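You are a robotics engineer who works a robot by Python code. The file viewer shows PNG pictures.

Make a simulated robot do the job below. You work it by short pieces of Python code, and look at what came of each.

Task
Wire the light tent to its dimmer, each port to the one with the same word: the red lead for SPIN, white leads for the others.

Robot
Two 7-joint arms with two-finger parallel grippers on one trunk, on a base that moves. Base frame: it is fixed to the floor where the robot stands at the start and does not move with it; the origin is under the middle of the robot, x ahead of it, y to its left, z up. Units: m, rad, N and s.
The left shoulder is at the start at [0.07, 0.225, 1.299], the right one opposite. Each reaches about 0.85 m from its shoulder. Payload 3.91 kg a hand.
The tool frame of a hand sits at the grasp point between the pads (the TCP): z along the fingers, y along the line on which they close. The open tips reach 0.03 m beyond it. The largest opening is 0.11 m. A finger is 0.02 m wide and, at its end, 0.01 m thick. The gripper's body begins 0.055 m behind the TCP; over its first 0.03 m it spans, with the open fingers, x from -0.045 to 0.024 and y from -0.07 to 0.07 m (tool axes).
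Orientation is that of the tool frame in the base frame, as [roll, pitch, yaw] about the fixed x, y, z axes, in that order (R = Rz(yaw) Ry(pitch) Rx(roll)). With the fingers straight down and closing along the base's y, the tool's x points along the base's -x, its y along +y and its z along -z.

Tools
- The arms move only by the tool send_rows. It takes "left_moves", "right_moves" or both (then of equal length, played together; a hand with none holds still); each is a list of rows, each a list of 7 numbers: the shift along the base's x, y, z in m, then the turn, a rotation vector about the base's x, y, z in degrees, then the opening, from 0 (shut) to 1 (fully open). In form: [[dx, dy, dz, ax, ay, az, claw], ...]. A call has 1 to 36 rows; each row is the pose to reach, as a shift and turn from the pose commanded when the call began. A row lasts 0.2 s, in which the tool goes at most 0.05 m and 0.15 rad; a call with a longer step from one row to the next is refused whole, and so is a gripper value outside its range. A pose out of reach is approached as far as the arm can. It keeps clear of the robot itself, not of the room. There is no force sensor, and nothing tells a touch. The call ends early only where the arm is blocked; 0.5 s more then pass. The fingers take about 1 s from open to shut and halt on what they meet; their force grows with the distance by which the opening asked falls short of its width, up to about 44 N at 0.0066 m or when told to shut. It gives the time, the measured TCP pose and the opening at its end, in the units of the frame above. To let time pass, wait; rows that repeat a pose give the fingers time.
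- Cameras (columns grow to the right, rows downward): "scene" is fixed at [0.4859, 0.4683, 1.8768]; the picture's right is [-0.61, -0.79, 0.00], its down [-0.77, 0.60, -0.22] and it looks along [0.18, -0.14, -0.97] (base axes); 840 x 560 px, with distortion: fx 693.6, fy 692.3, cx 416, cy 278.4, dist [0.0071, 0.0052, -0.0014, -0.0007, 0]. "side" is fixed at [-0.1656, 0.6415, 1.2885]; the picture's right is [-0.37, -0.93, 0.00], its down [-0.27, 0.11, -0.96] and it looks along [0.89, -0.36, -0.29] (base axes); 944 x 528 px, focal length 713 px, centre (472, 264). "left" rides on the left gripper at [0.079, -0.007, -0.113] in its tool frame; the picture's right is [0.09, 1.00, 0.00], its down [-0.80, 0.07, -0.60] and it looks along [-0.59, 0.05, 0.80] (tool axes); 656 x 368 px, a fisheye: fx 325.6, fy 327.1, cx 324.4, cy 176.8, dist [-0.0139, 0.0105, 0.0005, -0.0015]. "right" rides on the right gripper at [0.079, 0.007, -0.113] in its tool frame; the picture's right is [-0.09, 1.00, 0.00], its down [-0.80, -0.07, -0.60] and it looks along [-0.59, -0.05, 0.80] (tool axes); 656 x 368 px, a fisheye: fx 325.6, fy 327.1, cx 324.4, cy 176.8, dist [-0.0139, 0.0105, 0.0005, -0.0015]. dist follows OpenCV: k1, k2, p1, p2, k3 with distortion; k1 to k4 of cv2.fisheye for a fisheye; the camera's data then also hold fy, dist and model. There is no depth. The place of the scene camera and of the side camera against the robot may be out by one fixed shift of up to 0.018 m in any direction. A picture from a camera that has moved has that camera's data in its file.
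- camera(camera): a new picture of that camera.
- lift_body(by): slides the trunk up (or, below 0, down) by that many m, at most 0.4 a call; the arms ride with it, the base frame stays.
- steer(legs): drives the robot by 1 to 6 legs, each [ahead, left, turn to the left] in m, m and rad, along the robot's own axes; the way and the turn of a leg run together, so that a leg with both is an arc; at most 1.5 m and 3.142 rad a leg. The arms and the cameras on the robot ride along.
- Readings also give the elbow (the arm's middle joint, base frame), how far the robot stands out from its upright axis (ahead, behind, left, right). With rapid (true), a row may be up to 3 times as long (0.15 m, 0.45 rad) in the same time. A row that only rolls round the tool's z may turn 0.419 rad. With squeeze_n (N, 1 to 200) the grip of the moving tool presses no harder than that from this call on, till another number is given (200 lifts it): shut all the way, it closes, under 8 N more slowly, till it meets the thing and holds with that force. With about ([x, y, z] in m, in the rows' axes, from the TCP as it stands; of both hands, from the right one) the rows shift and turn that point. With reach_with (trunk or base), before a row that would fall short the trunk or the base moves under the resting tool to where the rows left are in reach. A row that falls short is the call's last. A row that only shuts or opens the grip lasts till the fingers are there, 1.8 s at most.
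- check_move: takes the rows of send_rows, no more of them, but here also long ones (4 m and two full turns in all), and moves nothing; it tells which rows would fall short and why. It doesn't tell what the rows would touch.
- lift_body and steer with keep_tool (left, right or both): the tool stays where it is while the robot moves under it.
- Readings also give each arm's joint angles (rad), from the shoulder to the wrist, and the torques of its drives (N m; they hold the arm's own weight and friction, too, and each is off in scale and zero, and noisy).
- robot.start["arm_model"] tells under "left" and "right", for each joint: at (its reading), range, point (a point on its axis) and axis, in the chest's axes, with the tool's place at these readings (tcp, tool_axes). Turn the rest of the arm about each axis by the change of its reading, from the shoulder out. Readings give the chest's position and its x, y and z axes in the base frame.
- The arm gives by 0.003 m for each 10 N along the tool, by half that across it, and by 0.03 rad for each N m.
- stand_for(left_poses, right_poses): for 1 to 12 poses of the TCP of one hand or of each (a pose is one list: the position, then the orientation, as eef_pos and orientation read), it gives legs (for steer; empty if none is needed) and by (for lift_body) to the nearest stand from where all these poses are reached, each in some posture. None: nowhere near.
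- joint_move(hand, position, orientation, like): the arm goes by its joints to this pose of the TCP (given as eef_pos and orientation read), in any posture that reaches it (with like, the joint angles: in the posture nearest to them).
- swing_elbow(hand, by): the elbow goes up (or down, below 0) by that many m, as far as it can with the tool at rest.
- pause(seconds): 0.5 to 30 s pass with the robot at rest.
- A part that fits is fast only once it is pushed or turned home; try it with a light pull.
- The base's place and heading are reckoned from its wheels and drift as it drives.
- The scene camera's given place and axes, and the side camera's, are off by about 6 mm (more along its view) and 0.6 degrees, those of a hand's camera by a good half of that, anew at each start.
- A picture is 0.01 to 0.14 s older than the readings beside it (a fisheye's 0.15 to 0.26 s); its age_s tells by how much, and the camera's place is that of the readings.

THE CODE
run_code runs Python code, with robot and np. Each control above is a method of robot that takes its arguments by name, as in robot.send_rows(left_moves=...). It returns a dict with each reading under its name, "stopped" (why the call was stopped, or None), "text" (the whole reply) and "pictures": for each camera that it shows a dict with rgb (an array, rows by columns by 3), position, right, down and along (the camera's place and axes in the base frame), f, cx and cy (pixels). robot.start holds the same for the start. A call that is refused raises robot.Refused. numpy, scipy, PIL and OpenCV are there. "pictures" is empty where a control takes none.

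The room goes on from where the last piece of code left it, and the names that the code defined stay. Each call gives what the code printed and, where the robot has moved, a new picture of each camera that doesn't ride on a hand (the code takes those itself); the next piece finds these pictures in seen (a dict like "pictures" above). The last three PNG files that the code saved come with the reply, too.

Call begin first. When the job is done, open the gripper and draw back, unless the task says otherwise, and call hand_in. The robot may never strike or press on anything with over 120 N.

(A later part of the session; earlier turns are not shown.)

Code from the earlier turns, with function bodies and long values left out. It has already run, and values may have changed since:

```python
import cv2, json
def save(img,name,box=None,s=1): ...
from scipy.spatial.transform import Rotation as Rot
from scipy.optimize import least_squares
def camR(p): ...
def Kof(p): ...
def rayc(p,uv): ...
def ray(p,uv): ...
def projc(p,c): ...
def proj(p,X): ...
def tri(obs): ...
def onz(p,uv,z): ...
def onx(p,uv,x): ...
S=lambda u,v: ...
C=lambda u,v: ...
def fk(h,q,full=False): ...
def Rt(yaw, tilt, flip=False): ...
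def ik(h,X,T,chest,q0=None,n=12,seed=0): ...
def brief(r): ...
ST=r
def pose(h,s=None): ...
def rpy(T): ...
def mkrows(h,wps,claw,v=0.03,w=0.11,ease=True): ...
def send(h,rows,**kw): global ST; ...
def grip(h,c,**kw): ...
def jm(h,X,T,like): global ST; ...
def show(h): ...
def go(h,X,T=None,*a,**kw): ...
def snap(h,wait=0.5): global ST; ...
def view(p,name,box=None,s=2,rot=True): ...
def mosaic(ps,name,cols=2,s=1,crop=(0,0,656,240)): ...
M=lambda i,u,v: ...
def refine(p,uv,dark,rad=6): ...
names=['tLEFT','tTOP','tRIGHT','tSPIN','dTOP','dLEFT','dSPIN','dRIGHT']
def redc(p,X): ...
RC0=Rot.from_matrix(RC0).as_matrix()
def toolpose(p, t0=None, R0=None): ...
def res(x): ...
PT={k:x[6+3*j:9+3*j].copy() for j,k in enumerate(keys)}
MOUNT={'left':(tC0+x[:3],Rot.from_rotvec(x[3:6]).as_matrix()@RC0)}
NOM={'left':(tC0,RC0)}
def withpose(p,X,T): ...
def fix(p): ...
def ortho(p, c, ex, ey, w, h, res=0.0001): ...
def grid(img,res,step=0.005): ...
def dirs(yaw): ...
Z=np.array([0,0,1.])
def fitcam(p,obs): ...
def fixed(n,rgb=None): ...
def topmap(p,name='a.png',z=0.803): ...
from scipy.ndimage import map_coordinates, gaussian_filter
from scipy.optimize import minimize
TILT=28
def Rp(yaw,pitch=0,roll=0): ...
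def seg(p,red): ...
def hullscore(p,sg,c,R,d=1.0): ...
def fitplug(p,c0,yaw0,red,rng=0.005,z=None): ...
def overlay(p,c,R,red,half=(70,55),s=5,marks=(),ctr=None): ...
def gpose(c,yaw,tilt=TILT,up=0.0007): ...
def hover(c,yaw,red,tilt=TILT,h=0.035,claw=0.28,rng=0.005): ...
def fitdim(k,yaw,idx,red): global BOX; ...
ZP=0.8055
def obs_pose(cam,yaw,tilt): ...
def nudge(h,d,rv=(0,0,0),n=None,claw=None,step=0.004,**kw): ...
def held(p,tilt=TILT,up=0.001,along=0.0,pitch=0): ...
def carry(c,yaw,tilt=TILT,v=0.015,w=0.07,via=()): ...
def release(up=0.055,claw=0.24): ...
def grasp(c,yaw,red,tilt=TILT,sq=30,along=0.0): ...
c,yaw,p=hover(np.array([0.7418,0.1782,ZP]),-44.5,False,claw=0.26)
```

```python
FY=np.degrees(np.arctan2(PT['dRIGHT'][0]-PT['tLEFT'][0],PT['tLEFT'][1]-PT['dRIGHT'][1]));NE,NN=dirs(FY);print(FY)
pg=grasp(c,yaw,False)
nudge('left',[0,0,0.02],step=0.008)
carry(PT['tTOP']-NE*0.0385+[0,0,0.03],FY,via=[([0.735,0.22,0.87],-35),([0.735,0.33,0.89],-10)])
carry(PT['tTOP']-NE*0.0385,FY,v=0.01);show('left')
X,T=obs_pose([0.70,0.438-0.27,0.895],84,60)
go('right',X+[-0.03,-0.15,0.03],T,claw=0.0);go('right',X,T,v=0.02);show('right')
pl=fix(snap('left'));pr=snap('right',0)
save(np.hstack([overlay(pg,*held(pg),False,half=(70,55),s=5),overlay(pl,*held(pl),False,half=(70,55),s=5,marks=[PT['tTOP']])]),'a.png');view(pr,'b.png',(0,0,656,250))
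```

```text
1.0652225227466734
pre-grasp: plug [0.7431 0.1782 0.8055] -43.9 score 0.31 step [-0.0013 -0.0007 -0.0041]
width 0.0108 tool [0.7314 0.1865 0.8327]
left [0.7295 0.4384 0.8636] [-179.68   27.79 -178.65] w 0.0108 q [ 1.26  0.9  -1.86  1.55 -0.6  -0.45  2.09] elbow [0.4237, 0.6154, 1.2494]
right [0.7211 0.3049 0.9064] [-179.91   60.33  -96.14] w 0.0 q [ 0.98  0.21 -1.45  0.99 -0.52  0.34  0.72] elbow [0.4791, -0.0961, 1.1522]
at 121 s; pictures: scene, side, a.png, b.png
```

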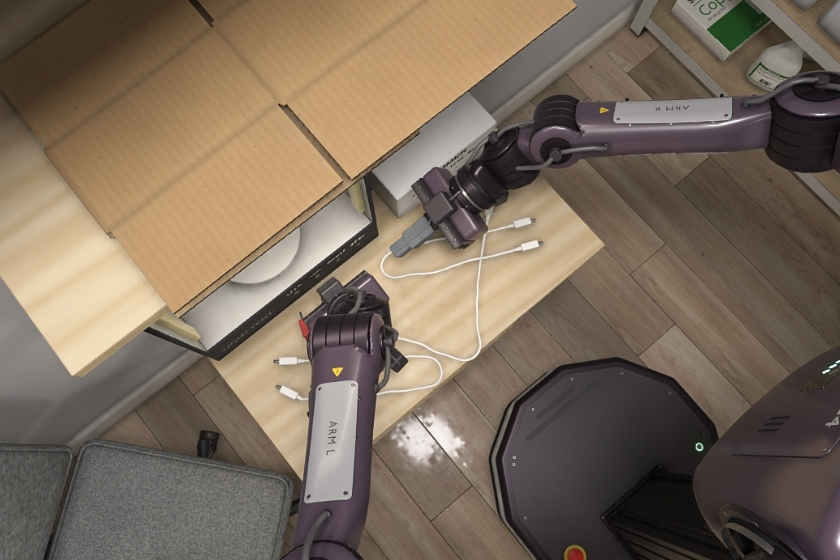

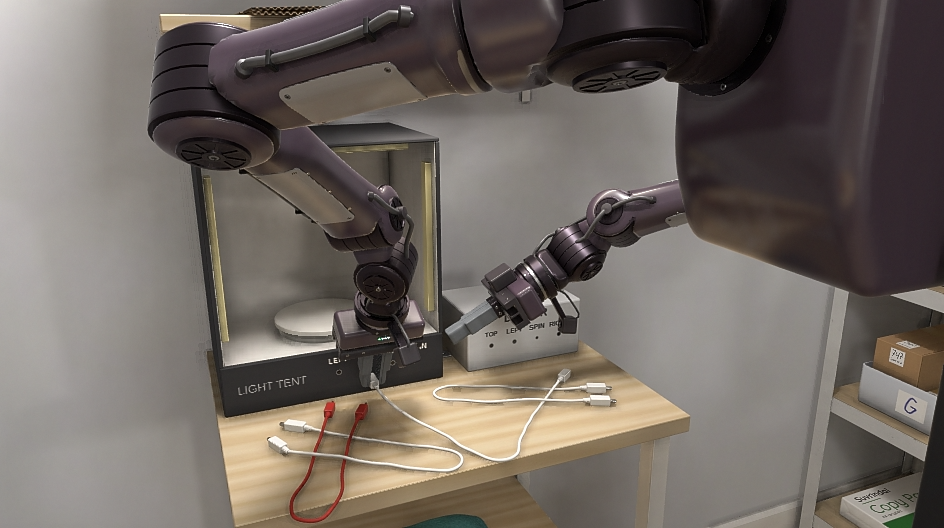

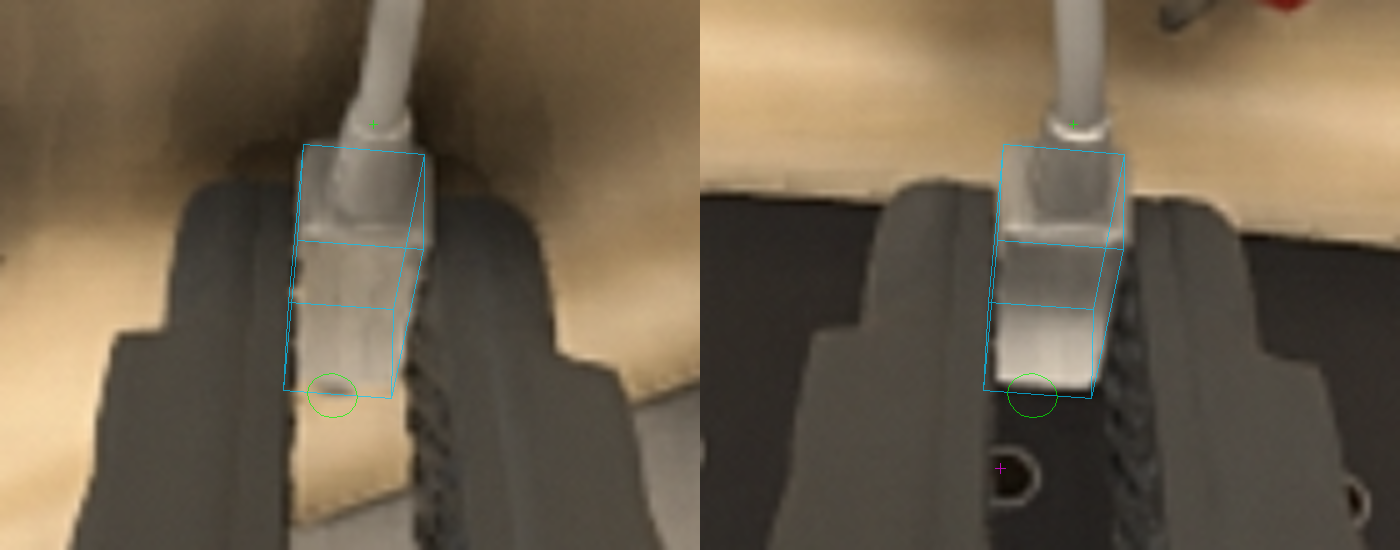

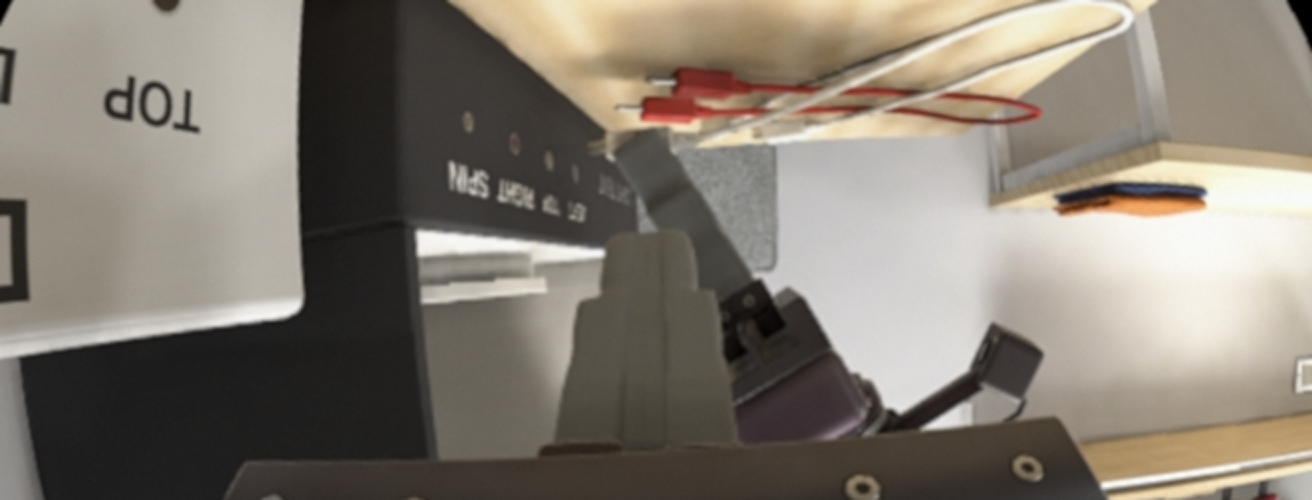

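```python
def msnap(h,n=4,wait=0.5):
    ps=[snap(h,wait)]+[snap(h,0) for _ in range(n-1)]
    p=dict(ps[0]);p['rgb']=np.mean([q['rgb'] for q in ps],0).round().astype(np.uint8);p['all']=ps;return p
a=msnap('right');print([np.abs(q['rgb'].astype(float)-a['all'][0]['rgb']).mean() for q in a['all']],[q['position'] for q in a['all']])
pr=a;pl=fix(msnap('left',wait=0))
view(pl,'a.png',(180,40,500,200),4);view(pr,'b.png',(220,40,380,120),9)
```

```text
[np.float64(0.0), np.float64(5.129161695828915), np.float64(1.99276743107105), np.float64(12.255333985065395)] [array([0.7001, 0.1695, 0.8954]), array([0.7001, 0.1695, 0.8954]), array([0.7001, 0.1695, 0.8954]), array([0.7001, 0.1695, 0.8954])]
at 121 s; pictures: scene, side, a.png, b.png
```

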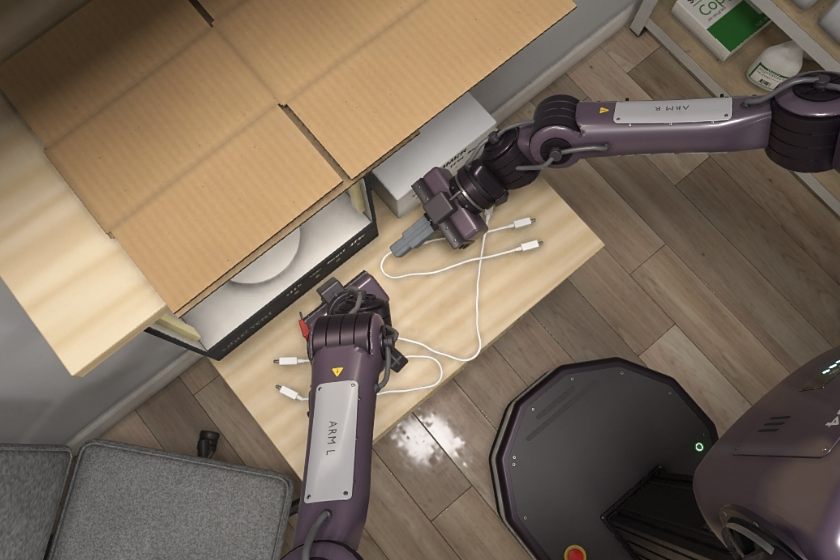

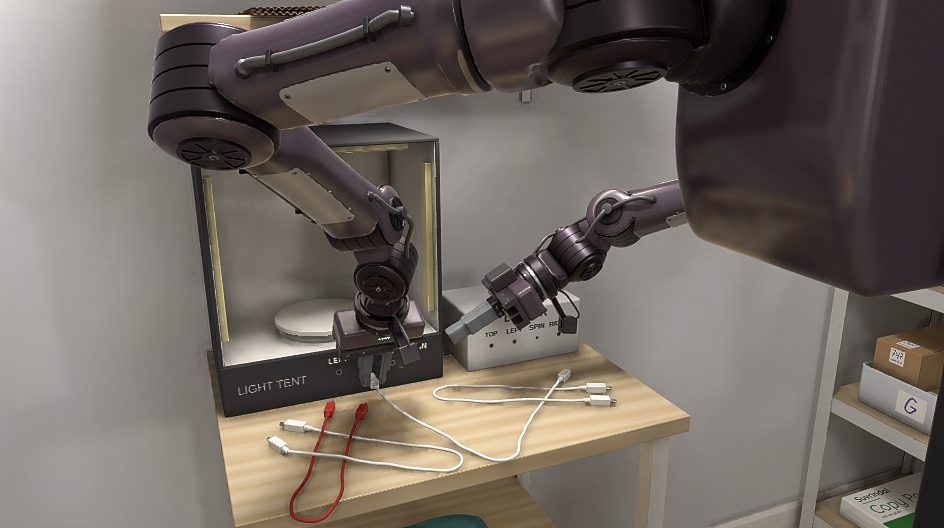

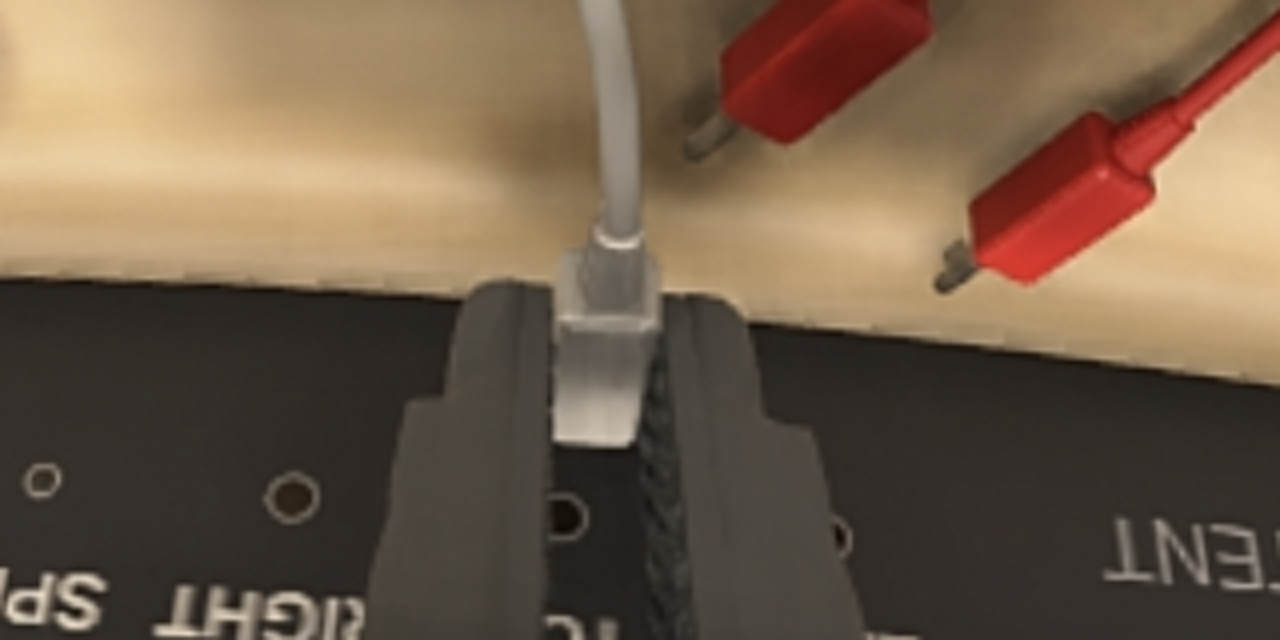

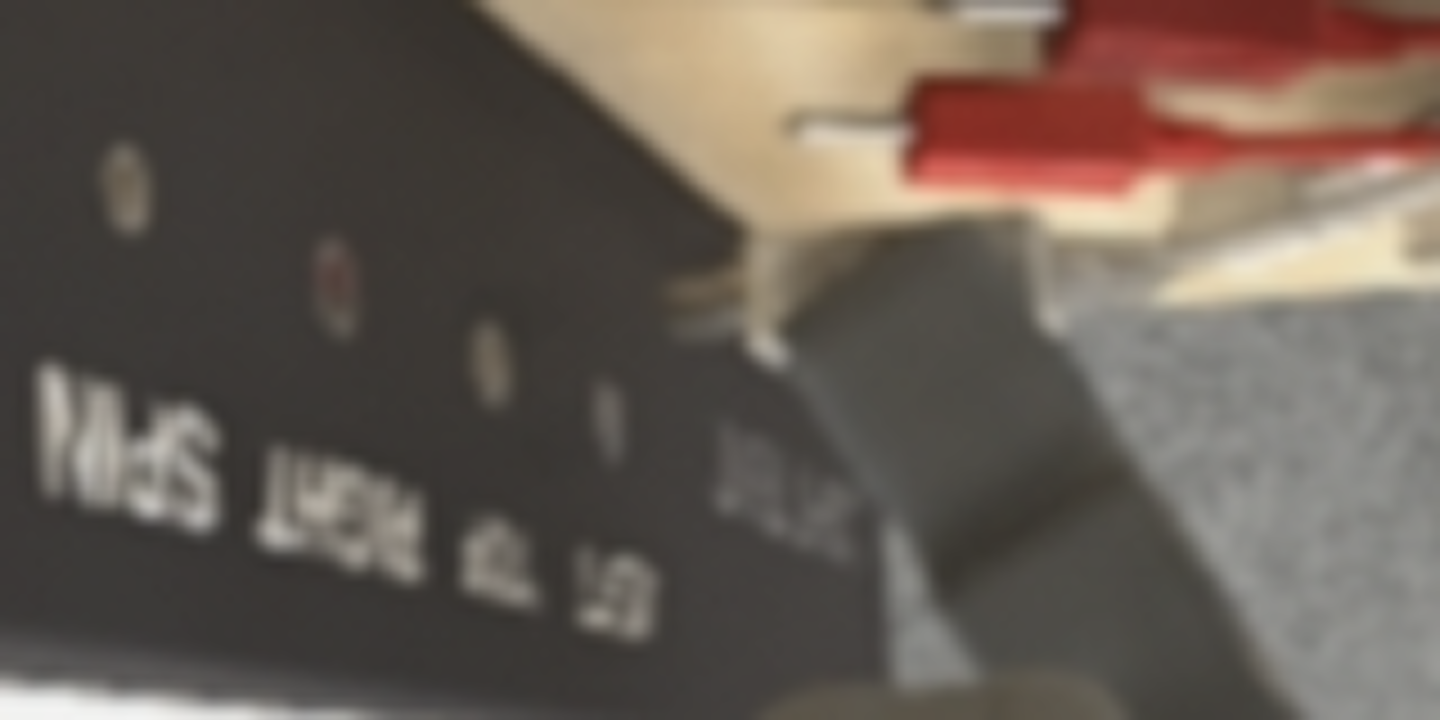

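```python
# regularise the ports onto one line
yy=np.array([0,.04,.08,.12,.24,.28,.32,.36]);o=np.mean([PT[k]+NN*d for k,d in zip(names,yy)],0)
for k,d in zip(names,yy): print(k,(PT[k]-(o-NN*d)).round(4),end=' ');PT[k]=o-NN*d
print()
NOM['right']=(np.array([0.0793,0.007,-0.1123]),Rot.from_matrix(pr['T'].T@camR(pr)).as_matrix())
NOM['right']=(NOM['right'][0],np.diag([1,-1,1])@RC0@np.diag([-1,1,1]));print(NOM['right'][1]-pr['T'].T@camR(pr))
MOUNT['right']=NOM['right']
def ringfit(p,k,uv0,search=3.0):
    # centre of a port by matching its projected outline
    g=gaussian_filter(p['rgb'].astype(float).mean(2),0.5);t=np.linspace(0,2*np.pi,32,endpoint=False);small='SPIN' in k
    def circ(r): return proj(p,PT[k]+r*(np.cos(t)[:,None]*NN+np.sin(t)[:,None]*Z))-proj(p,PT[k])
    f=lambda Q:map_coordinates(g,[Q[:,1],Q[:,0]],order=1)
    r0=0.0022 if small else 0.0032
    if k[0]=='t':
        a,b=circ(r0+0.0005),circ(r0+0.0028);F=lambda u:-(np.sqrt(np.clip(f(u+a)-np.median(f(u+b)),0.01,None))).mean()
    else:
        a,b=circ(r0-0.0008),circ(r0+0.0008);F=lambda u:(f(u+a)-f(u+b)).mean()
    s=np.arange(-search,search+.1,0.5);u=min([uv0+np.array([i,j]) for i in s for j in s],key=F)
    u=minimize(F,u,method='Nelder-Mead',options=dict(initial_simplex=u+np.array([[0,0],[.4,0],[0,.4]]),xatol=.01)).x
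    return u
def tie(p,obs,sp=0.0007,sr=0.0025,su=0.2):
    def mk(x): return withpose(p,p['Xf']+x[:3],Rot.from_rotvec(x[3:]).as_matrix()@p['Tf'])
    f=lambda x:np.r_[x[:3]/sp,x[3:]/sr,((proj(mk(x),np.array([PT[k] for k in obs]))-np.array(list(obs.values())))/su).ravel()]
    s=least_squares(f,np.zeros(6),x_scale=0.001);print(p['hand'],'tie',(s.x*1e3).round(1),'res px',(s.fun[6:]*su).round(2));return mk(s.x)
ql=tie(pl,{k:ringfit(pl,k,proj(pl,PT[k])) for k in('tSPIN','tRIGHT')})
pr=fix(pr);Q=lambda u,v:np.array([(u+.5)/9-.5+220,(v+.5)/9-.5+40])
ob={k:refine(pr,Q(*uv),False) for k,uv in dict(tSPIN=(127,190),tRIGHT=(336,287),tTOP=(491,364),tLEFT=(608,420)).items()}
print({k:(u-proj(pr,PT[k])).round(1) for k,u in ob.items()})
qr=tie(pr,ob,0.003,0.006,0.3)
def axviews(ql,qr,k,name='a.png',gain=1.5):
    c=PT[k]-NE*0.025;out=[]
    for im in (ortho(ql,c+Z*0.0054,NE,NN,0.07,0.022),ortho(qr,c,NE,Z,0.07,0.022)):
        im=cv2.resize(np.clip(im*float(gain),0,255).astype(np.uint8),None,fx=2,fy=2,interpolation=cv2.INTER_LINEAR);out.append(grid(im,0.00005))
    save(np.vstack(out),name)
axviews(ql,qr,'tTOP')
```

```text
tLEFT [-0.      0.0004 -0.0002] tTOP [-0.0001  0.0001 -0.0002] tRIGHT [ 0.      0.     -0.0001] tSPIN [-0.      0.0001 -0.    ] dTOP [ 0.     -0.0001  0.0001] dLEFT [ 0.     -0.0002  0.0001] dSPIN [ 0.     -0.0002  0.0001] dRIGHT [ 0.     -0.0001  0.0002] 
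[[-0.0009  0.0006 -0.0007]
 [-0.0001 -0.0012  0.0002]
 [-0.0008 -0.0007 -0.0005]]
left tie [-0.  -0.7 -0.8  0.1  0.6 -0. ] res px [ 0.12  0.04 -0.14 -0.08]
{'tSPIN': array([0.8, 0.3]), 'tRIGHT': array([1. , 0.5]), 'tTOP': array([1.2, 0.9]), 'tLEFT': array([1.3, 0.5])}
right tie [ 0.9  1.6 -0.6 -2.5 -0.2 -3.2] res px [ 0.03  0.09  0.06  0.02 -0.07 -0.27 -0.06  0.14]
at 121 s; pictures: a.png
```

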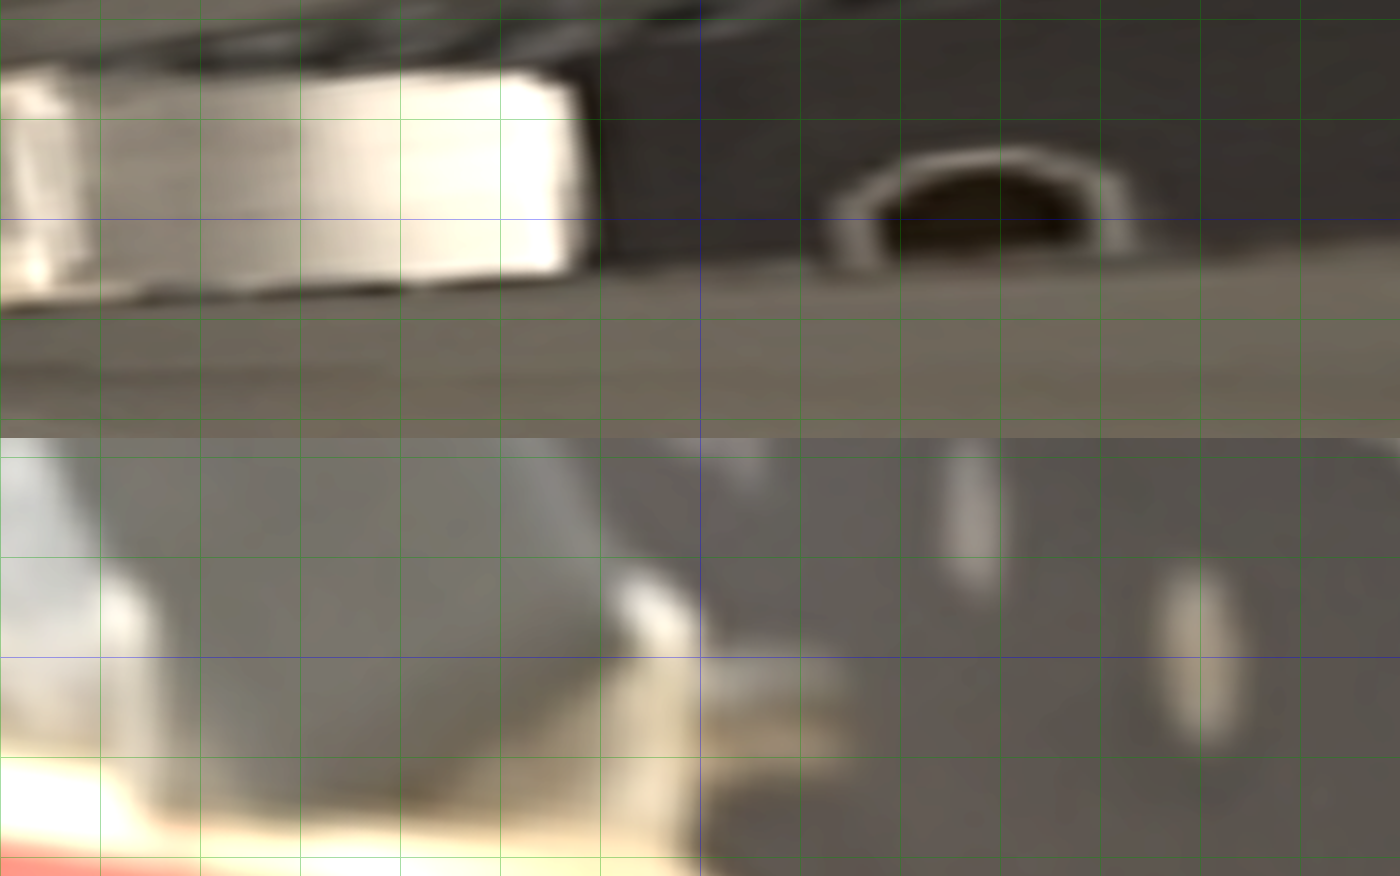

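```python
FR=np.stack([NE,NN,Z],1)
def sethp(ql,k,tip,red,pitch=0,dyaw=0):
    global HP
    R=Rp(FY+dyaw,pitch);L=0.0278 if red else 0.0228;c=PT[k]+FR@np.array(tip)-R[:,0]*L
    HP=(ql['Tf'].T@(c-ql['Xf']),ql['Tf'].T@R,L);print('held at',HP[0])
def hp(ql): return ql['Xf']+ql['Tf']@HP[0],ql['Tf']@HP[1]
def tiperr(ql,k):
    c,R=hp(ql);return FR.T@(c+R[:,0]*HP[2]-PT[k]),np.degrees([np.arctan2(R[:,0]@NN,R[:,0]@NE),np.arcsin(R[2,0])])
def look(k,lp,rp,red=False,name='a.png',gain=1.4,model=True,rfresh=True):
    global ql,qr
    pl=fix(msnap('left',2));ql=tie(pl,{j:ringfit(pl,j,proj(pl,PT[j]),4) for j in lp})
    if rp:
        pr=fix(msnap('right',3,wait=0))
        sh=min([np.array([i,j]) for i in np.arange(-5,5.1,.5) for j in np.arange(-5,5.1,.5)],key=lambda s:sum(spot(pr,j,proj(pr,PT[j])+s) for j in rp))
        qr=tie(pr,{j:refine(pr,proj(pr,PT[j])+sh,j[0]=='d',6 if j[0]=='t' else 8) for j in rp},0.003,0.006,0.3)
    c0=PT[k]-NE*0.025;out=[];res=0.00007
    if model: c,R=hp(ql);e,a=tiperr(ql,k);print('tip (ahead,left,up) mm',(e*1e3).round(2),'yaw,pitch',a.round(1))
    else: c=c0
    b=(c-c0)@NN;z=(c-c0)@Z
    for q,cc,ey,top in [(ql,c0+Z*(z+0.0054),NN,1)]+([(qr,c0+NN*b,Z,0)] if rp else []):
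        im=grid(np.clip(ortho(q,cc,NE,ey,0.07,0.022,res)*float(gain),0,255).astype(np.uint8),res);h,w=im.shape[:2]
        if model:
            def px(X):
                d=X-q['position'];n=np.cross(NE,ey);Y=q['position']+d*((cc-q['position'])@n)/(d@n)-cc
                return int(round(w/2+Y@NE/res)),int(round(h/2-Y@ey/res))
            r=0.00175 if red else 0.00275;L=HP[2]
            if top: polys=[[(-.0136,-.0055,.0054),(.0136,-.0055,.0054),(.0136,.0055,.0054),(-.0136,.0055,.0054)],[(L,r*np.cos(t),r*np.sin(t)) for t in np.linspace(0,6.283,16)]]
            else: polys=[[(-.0136,-.0055,-.0054),(.0136,-.0055,-.0054),(.0136,-.0055,.0054),(-.0136,-.0055,.0054)],[(.0136,0,-r),(L,0,-r),(L,0,r),(.0136,0,r)]]
            for P in polys: cv2.polylines(im,[np.array([px(c+R@np.array(v)) for v in P])],True,(0,255,255),1)
            cv2.drawMarker(im,px(PT[k]),(255,0,255),cv2.MARKER_CROSS,14)
        out.append(im)
    save(np.vstack(out),name)
    if model: return e
def spot(p,k,u):
    g=p['rgb'].astype(float).mean(2);t=np.linspace(0,6.283,12,endpoint=False)
    f=lambda r:map_coordinates(g,[u[1]+r*1.6*np.sin(t),u[0]+r*np.cos(t)],order=1).mean()
    s=f(0.7)+f(1.6)-2*f(5);return s if k[0]=='d' else -s
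sethp(ql,'tTOP',[-0.0168,0.0019,-0.003],False)
nudge('left',FR@[0.0108,-0.0019,0.003])
e=look('tTOP',['tSPIN','tRIGHT'],['tSPIN','tRIGHT','tTOP'])
```

```text
held at [0.0012 0.0001 0.0307]
left tie [ 0.  -0.3  0.2 -0.6 -0.1  0.1] res px [-0.    0.04 -0.01 -0.03]
right tie [ 0.9  1.3 -0.6 -2.9 -0.2 -2.7] res px [ 0.04  0.03  0.07  0.07 -0.13 -0.12]
tip (ahead,left,up) mm [-7.26 -2.25  1.27] yaw,pitch [ 0. -0.]
at 124 s; pictures: scene, side, a.png
```

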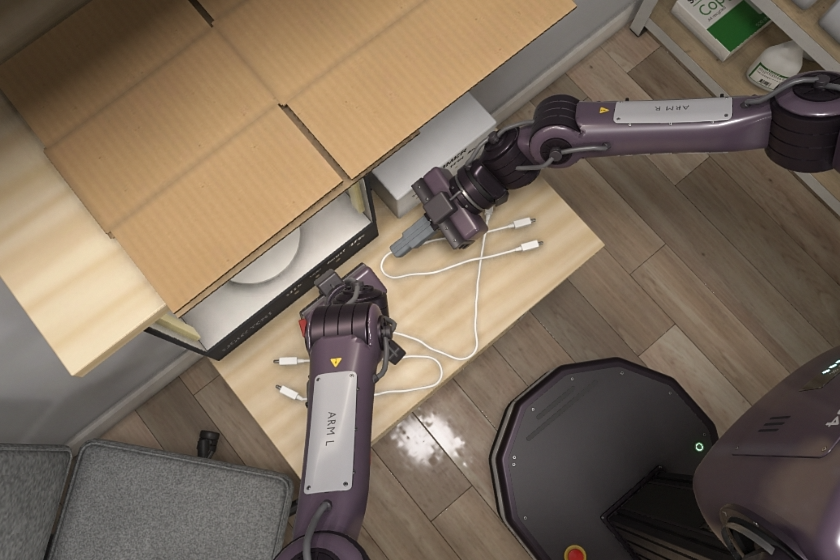

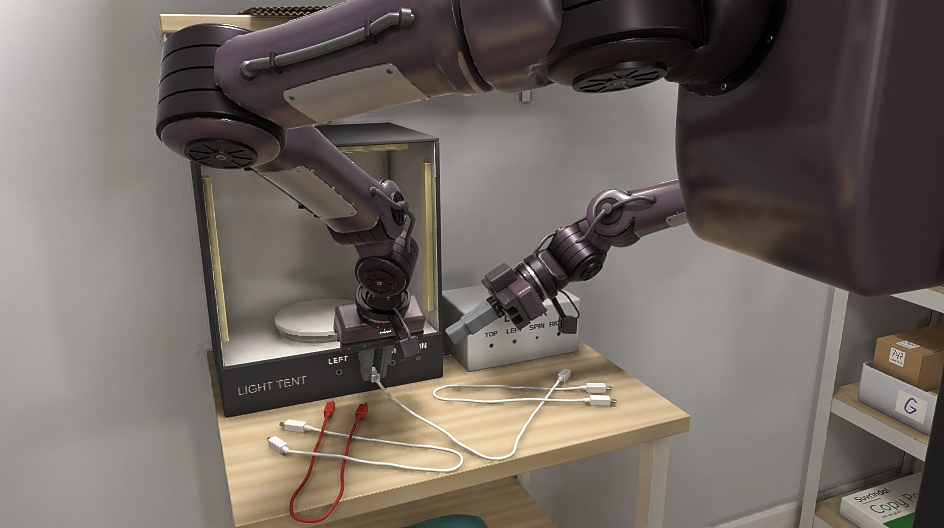

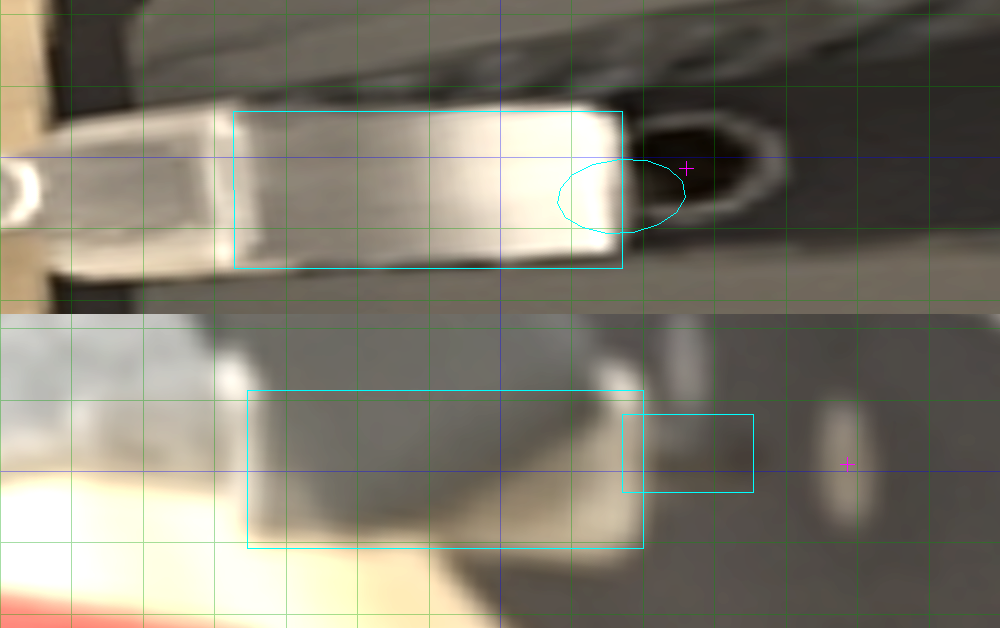

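```python
im=cv2.resize(ql['rgb'],None,fx=2,fy=2,interpolation=cv2.INTER_CUBIC)
for k in names: cv2.circle(im,tuple(int(v) for v in (proj(ql,PT[k])*2+.5).round()),16,(0,255,0),1)
save(im[:400],'a.png')
print(ql['Xf'],ST['left_eef_pos'])
g=np.clip((qr['rgb'][55:100,270:345].astype(float)/255)**0.7*330,0,255).astype(np.uint8);save(g,'b.png',s=14)
```

```text
[0.7385 0.435  0.868 ] [0.7383, 0.4354, 0.8686]
at 124 s; pictures: a.png, b.png
```

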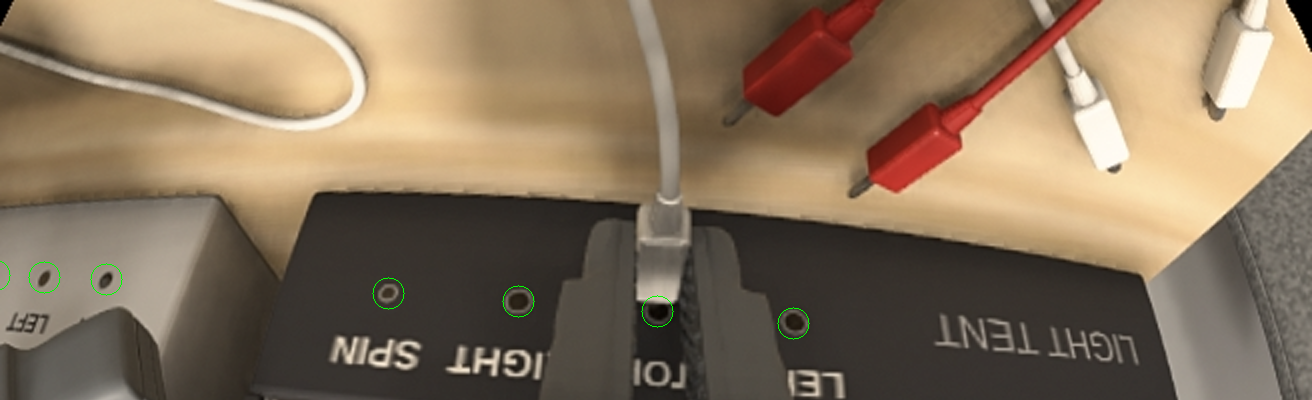

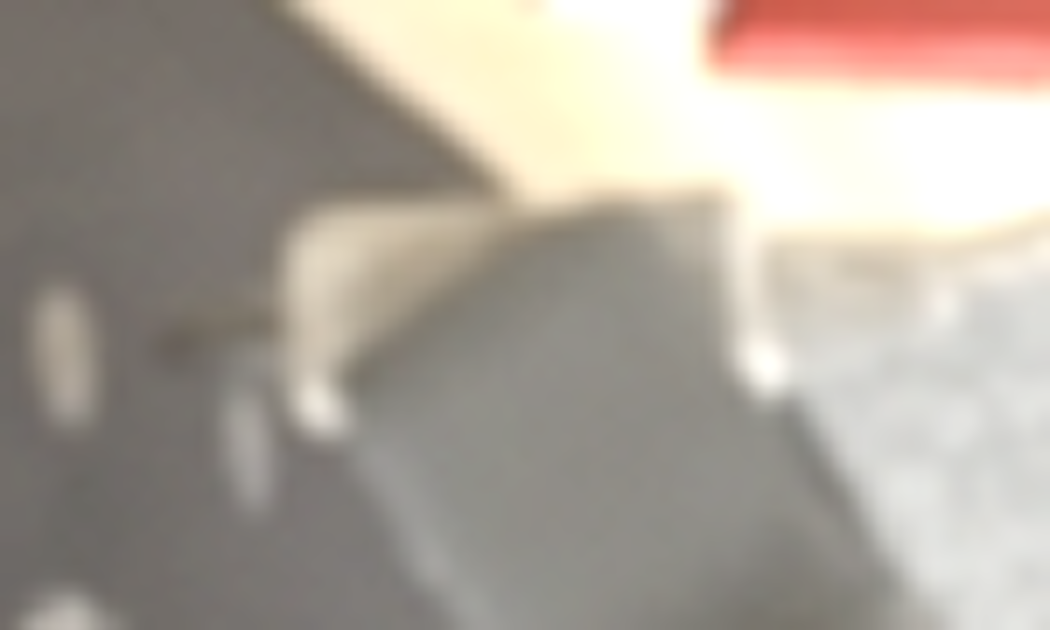

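```python
LP=['tLEFT','tRIGHT','tSPIN','dTOP','dLEFT'];RP=['tSPIN','tRIGHT','tTOP']
e=look('tTOP',LP,RP)
print(e)
```

```text
left tie [ 0.8 -0.5  0.1  1.5 -0.3 -1.8] res px [-0.1  -0.03  0.09  0.09 -0.02  0.02 -0.04  0.    0.03 -0.08]
right tie [ 0.9  1.3 -0.5 -2.4 -0.2 -2.9] res px [ 0.03  0.02  0.08  0.07 -0.14 -0.11]
tip (ahead,left,up) mm [-6.47 -2.39  1.24] yaw,pitch [-0.1  0. ]
[-0.0065 -0.0024  0.0012]
at 124 s; pictures: scene, side, a.png
```

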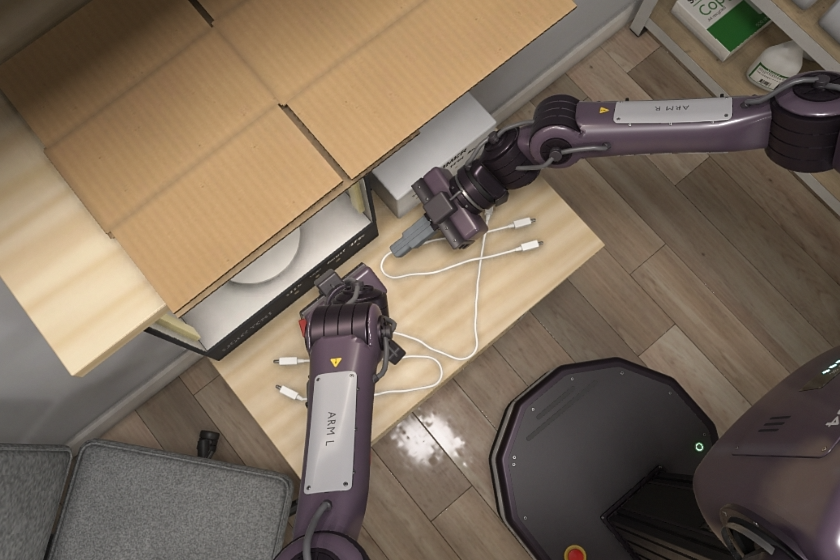

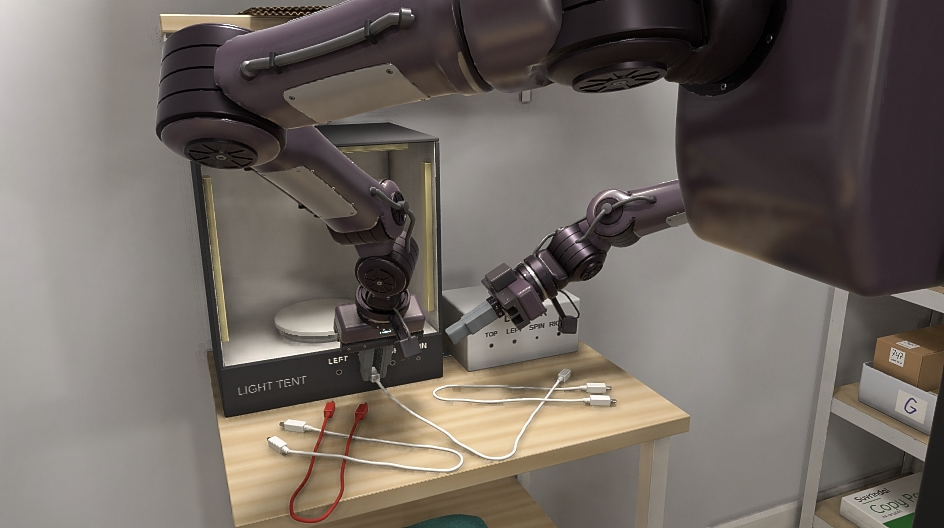

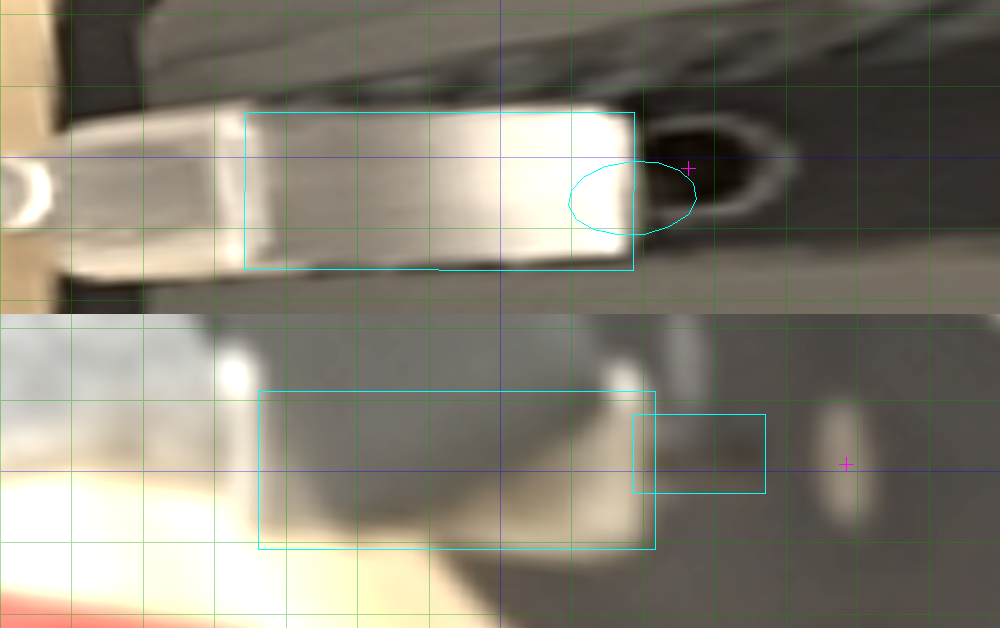

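```python
sethp(ql,'tTOP',[-0.007,-0.00215,0.00035],False,pitch=-2.3)
def quick(k,lp):
    global ql
    import io,contextlib
    pl=fix(snap('left'))
    with contextlib.redirect_stdout(io.StringIO()) as f: ql=tie(pl,{j:ringfit(pl,j,proj(pl,PT[j]),4) for j in lp})
    r=max(np.linalg.norm(proj(ql,PT[j])-ringfit(ql,j,proj(ql,PT[j]),1)) for j in lp)
    e,a=tiperr(ql,k);print('tip mm',(e*1e3).round(2),'ang',a.round(1),'res',round(r,2),'read',(FR.T@(np.array(ST['left_eef_pos'])+pose('left')[1]@(HP[0]+HP[1][:,0]*HP[2])-PT[k])*1e3).round(1),'tq',ST['left_joint torques'])
    return e,a
def level(k):
    c,R=hp(ql);tip=c+R[:,0]*HP[2];rv=np.cross(R[:,0],NE);d=tip-ql['Xf']
    nudge('left',d-Rot.from_rotvec(rv).apply(d),np.degrees(rv),n=3)
def servo(k,lp,goals,g=0.7,tol=0.0003,extra=4):
    e,a=quick(k,lp)
    for i,goal in enumerate(list(goals)+[goals[-1]]*extra):
        if i>=len(goals) and max(abs(e[1]),abs(e[2]))<tol and abs(e[0]-goal)<0.001: break
        nudge('left',FR@np.array([np.clip(goal-e[0],-0.006,0.006)*(0.9 if i<len(goals) else 0.5),-g*e[1],-g*e[2]]),n=2)
        e,a=quick(k,lp)
    return e
level('tTOP')
e=servo('tTOP',LP,[-0.0055,-0.004,-0.003,-0.002])
e=look('tTOP',LP,['tSPIN','tRIGHT'])
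```

```text
held at [0.0016 0.0003 0.0305]
tip mm [-7.28 -1.22 -0.03] ang [ 0.1 -0.2] res 0.12 read [-6.6 -2.  -0.9] tq [16.77, 1.15, 11.32, 1.39, 0.8, -0.3, -0.07]
tip mm [-5.3  -0.2  -0.52] ang [ 0.1 -0.2] res 0.21 read [-5.5 -0.6 -0.2] tq [17.14, 1.49, 11.33, 1.1, 0.83, -0.34, -0.08]
tip mm [-4.   -0.9   0.38] ang [ 0.1 -0.2] res 0.16 read [-4.7 -1.  -1.1] tq [16.92, 1.66, 11.05, 1.14, 0.82, -0.32, -0.09]
tip mm [-3.33 -0.56  0.07] ang [ 0.1 -0.2] res 0.18 read [-5.4  0.1  1. ] tq [16.99, 1.46, 11.22, 1.28, 0.83, -0.34, -0.09]
tip mm [-1.78  0.31 -0.41] ang [ 0.1 -0.2] res 0.16 read [-2.4  1.1 -0.5] tq [17.31, 1.75, 11.2, 1.22, 0.79, -0.32, -0.08]
tip mm [-1.39  0.34  0.51] ang [ 0.1 -0.3] res 0.15 read [-2.1 -0.2  1.1] tq [17.15, 1.36, 11.48, 1.11, 0.82, -0.32, -0.1]
tip mm [-2.03  0.3   1.19] ang [ 0.  -0.2] res 0.17 read [-2.7  1.   1.1] tq [17.35, 1.1, 11.56, 0.88, 0.82, -0.31, -0.08]
tip mm [-2.43 -0.91 -0.17] ang [ 0.  -0.2] res 0.16 read [-3.2 -1.2  0.6] tq [17.37, 2.0, 11.24, 1.19, 0.81, -0.27, -0.09]
tip mm [-2.08 -0.08 -0.4 ] ang [ 0.1 -0.2] res 0.19 read [-2.7 -0.4  0.4] tq [17.15, 1.86, 11.17, 1.22, 0.78, -0.33, -0.08]
left tie [ 0.4  0.3 -0.6  1.1  0.2 -1.7] res px [-0.13  0.15  0.17 -0.07 -0.03 -0.17 -0.    0.04 -0.03  0.06]
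right tie [ 0.7  0.4 -0.4 -1.1 -0.1 -1. ] res px [ 0.05  0.04 -0.06 -0.05]
tip (ahead,left,up) mm [-2.08 -0.02 -0.42] yaw,pitch [ 0.1 -0.2]
at 135 s; pictures: scene, side, a.png
```

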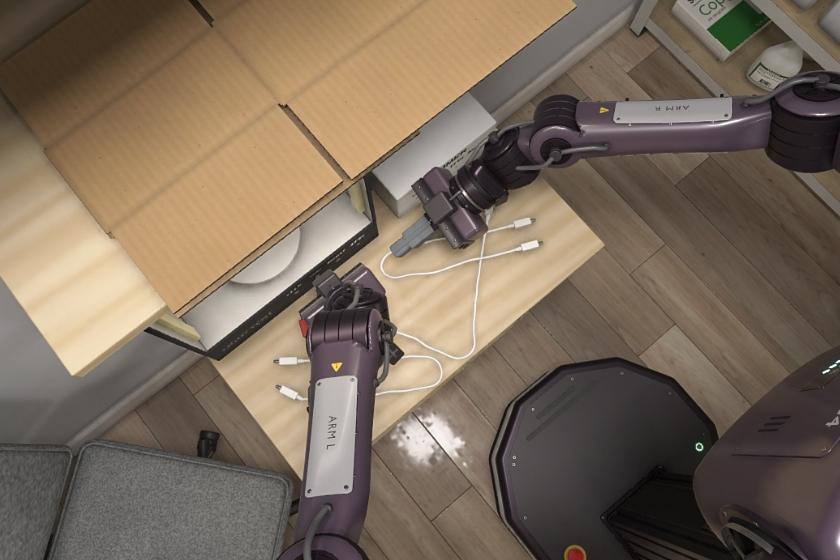

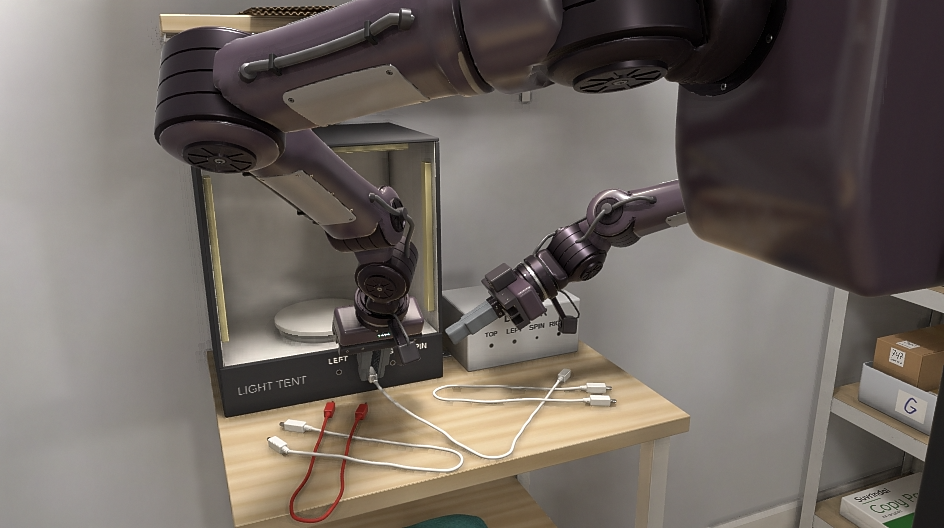

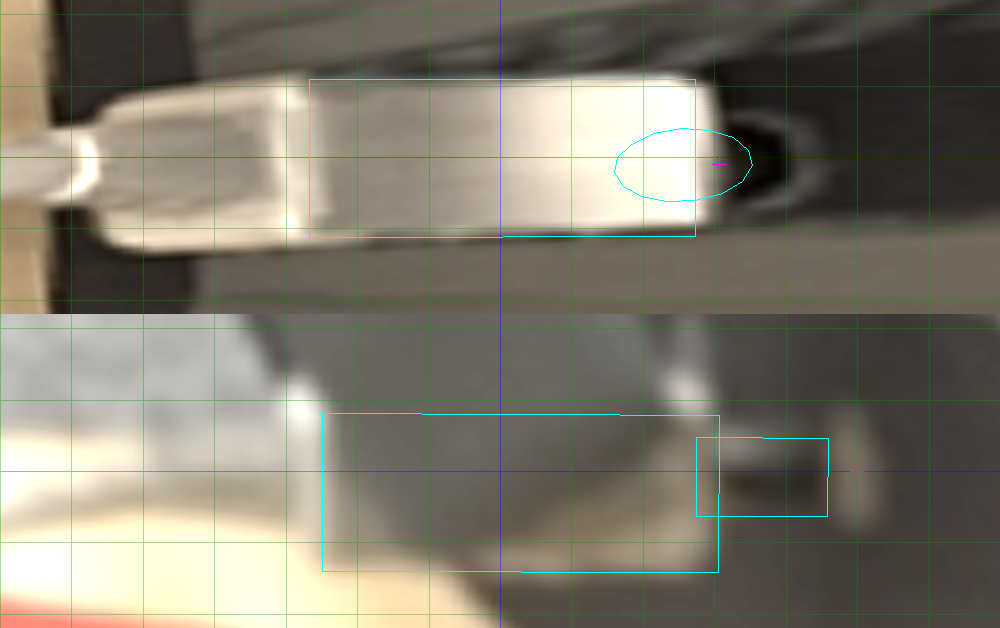

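```python
def slip(p,ref):
    g=lambda q:cv2.resize(q['rgb'].astype(np.float32).mean(2),None,fx=4,fy=4,interpolation=cv2.INTER_CUBIC)
    a,b=g(ref),g(p);u=proj(ref,hp(ref)[0]+hp(ref)[1]@np.array([-0.0136,0,0.002]));u=(u*4).astype(int)
    t=a[u[1]-50:u[1]+50,u[0]-40:u[0]+40];s=b[u[1]-90:u[1]+90,u[0]-50:u[0]+50]
    m=cv2.matchTemplate(s,t,cv2.TM_CCOEFF_NORMED);j=np.unravel_index(m.argmax(),m.shape)
    return (j[1]-10)/4,(j[0]-40)/4,round(float(m.max()),2)
def force(t0):
    q=np.array(ST['left_joint angles']);X,T,P,A=fk('left',q,True);tip=X+T@HP[0]
    J=np.cross(A,tip-P);dt=np.array(ST['left_joint torques'])-t0;w=np.array([1,1,1,1,4,4,4.])
    return (FR.T@np.linalg.lstsq(J*w[:,None],dt*w,rcond=None)[0]).round(1)
REF=ql;T0=np.array(ST['left_joint torques']);CMD=np.array(e)
def push(k,lp,d,db=0,dz=0):
    global CMD
    CMD=CMD+[d,db,dz];nudge('left',FR@np.array([d,db,dz]),n=max(2,int(abs(d)/0.001)))
    e,a=quick(k,lp);print('   cmd',(CMD*1e3).round(1),'push N',force(T0),'slip',slip(ql,REF));return e
for i in range(3):
    e=push('tTOP',LP,0.002,0,0.0002 if i==0 else 0)
    if CMD[0]-e[0]>0.002:break
e=look('tTOP',LP,['tSPIN','tRIGHT'])
```

```text
tip mm [ 0.1   0.09 -0.74] ang [ 0.  -0.2] res 0.09 read [-1.8  0.1 -0.9] tq [17.77, 1.8, 11.62, 0.67, 0.91, -0.5, -0.06]
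   cmd [-0.1 -0.  -0.2] push N [0.7 0.5 0.1] slip (np.float64(0.0), np.float64(0.0), 1.0)
tip mm [ 1.04  0.09 -0.68] ang [ 0.1 -0.5] res 0.14 read [ 0.7  1.3 -0.4] tq [19.85, 0.57, 13.88, 0.89, 1.51, -0.5, -0.06]
   cmd [ 1.9 -0.  -0.2] push N [ 1.1 -0.7  3.8] slip (np.float64(0.0), np.float64(0.0), 1.0)
tip mm [ 2.19  0.06 -0.75] ang [ 0.  -0.6] res 0.18 read [2.  0.6 0.3] tq [20.61, 0.92, 14.33, 0.63, 1.82, -0.74, -0.09]
   cmd [ 3.9 -0.  -0.2] push N [ 2.5 -0.3  4.2] slip (np.float64(0.0), np.float64(0.0), 1.0)
left tie [ 0.7 -0.4 -0.5  1.   0.  -2. ] res px [-0.15  0.07  0.16 -0.01 -0.03 -0.08 -0.05  0.04  0.02 -0.01]
right tie [ 0.8  1.  -0.9 -1.1 -0.  -2.3] res px [ 0.11  0.04 -0.13 -0.05]
tip (ahead,left,up) mm [ 2.22  0.07 -0.77] yaw,pitch [ 0.  -0.6]
at 139 s; pictures: scene, side, a.png
```

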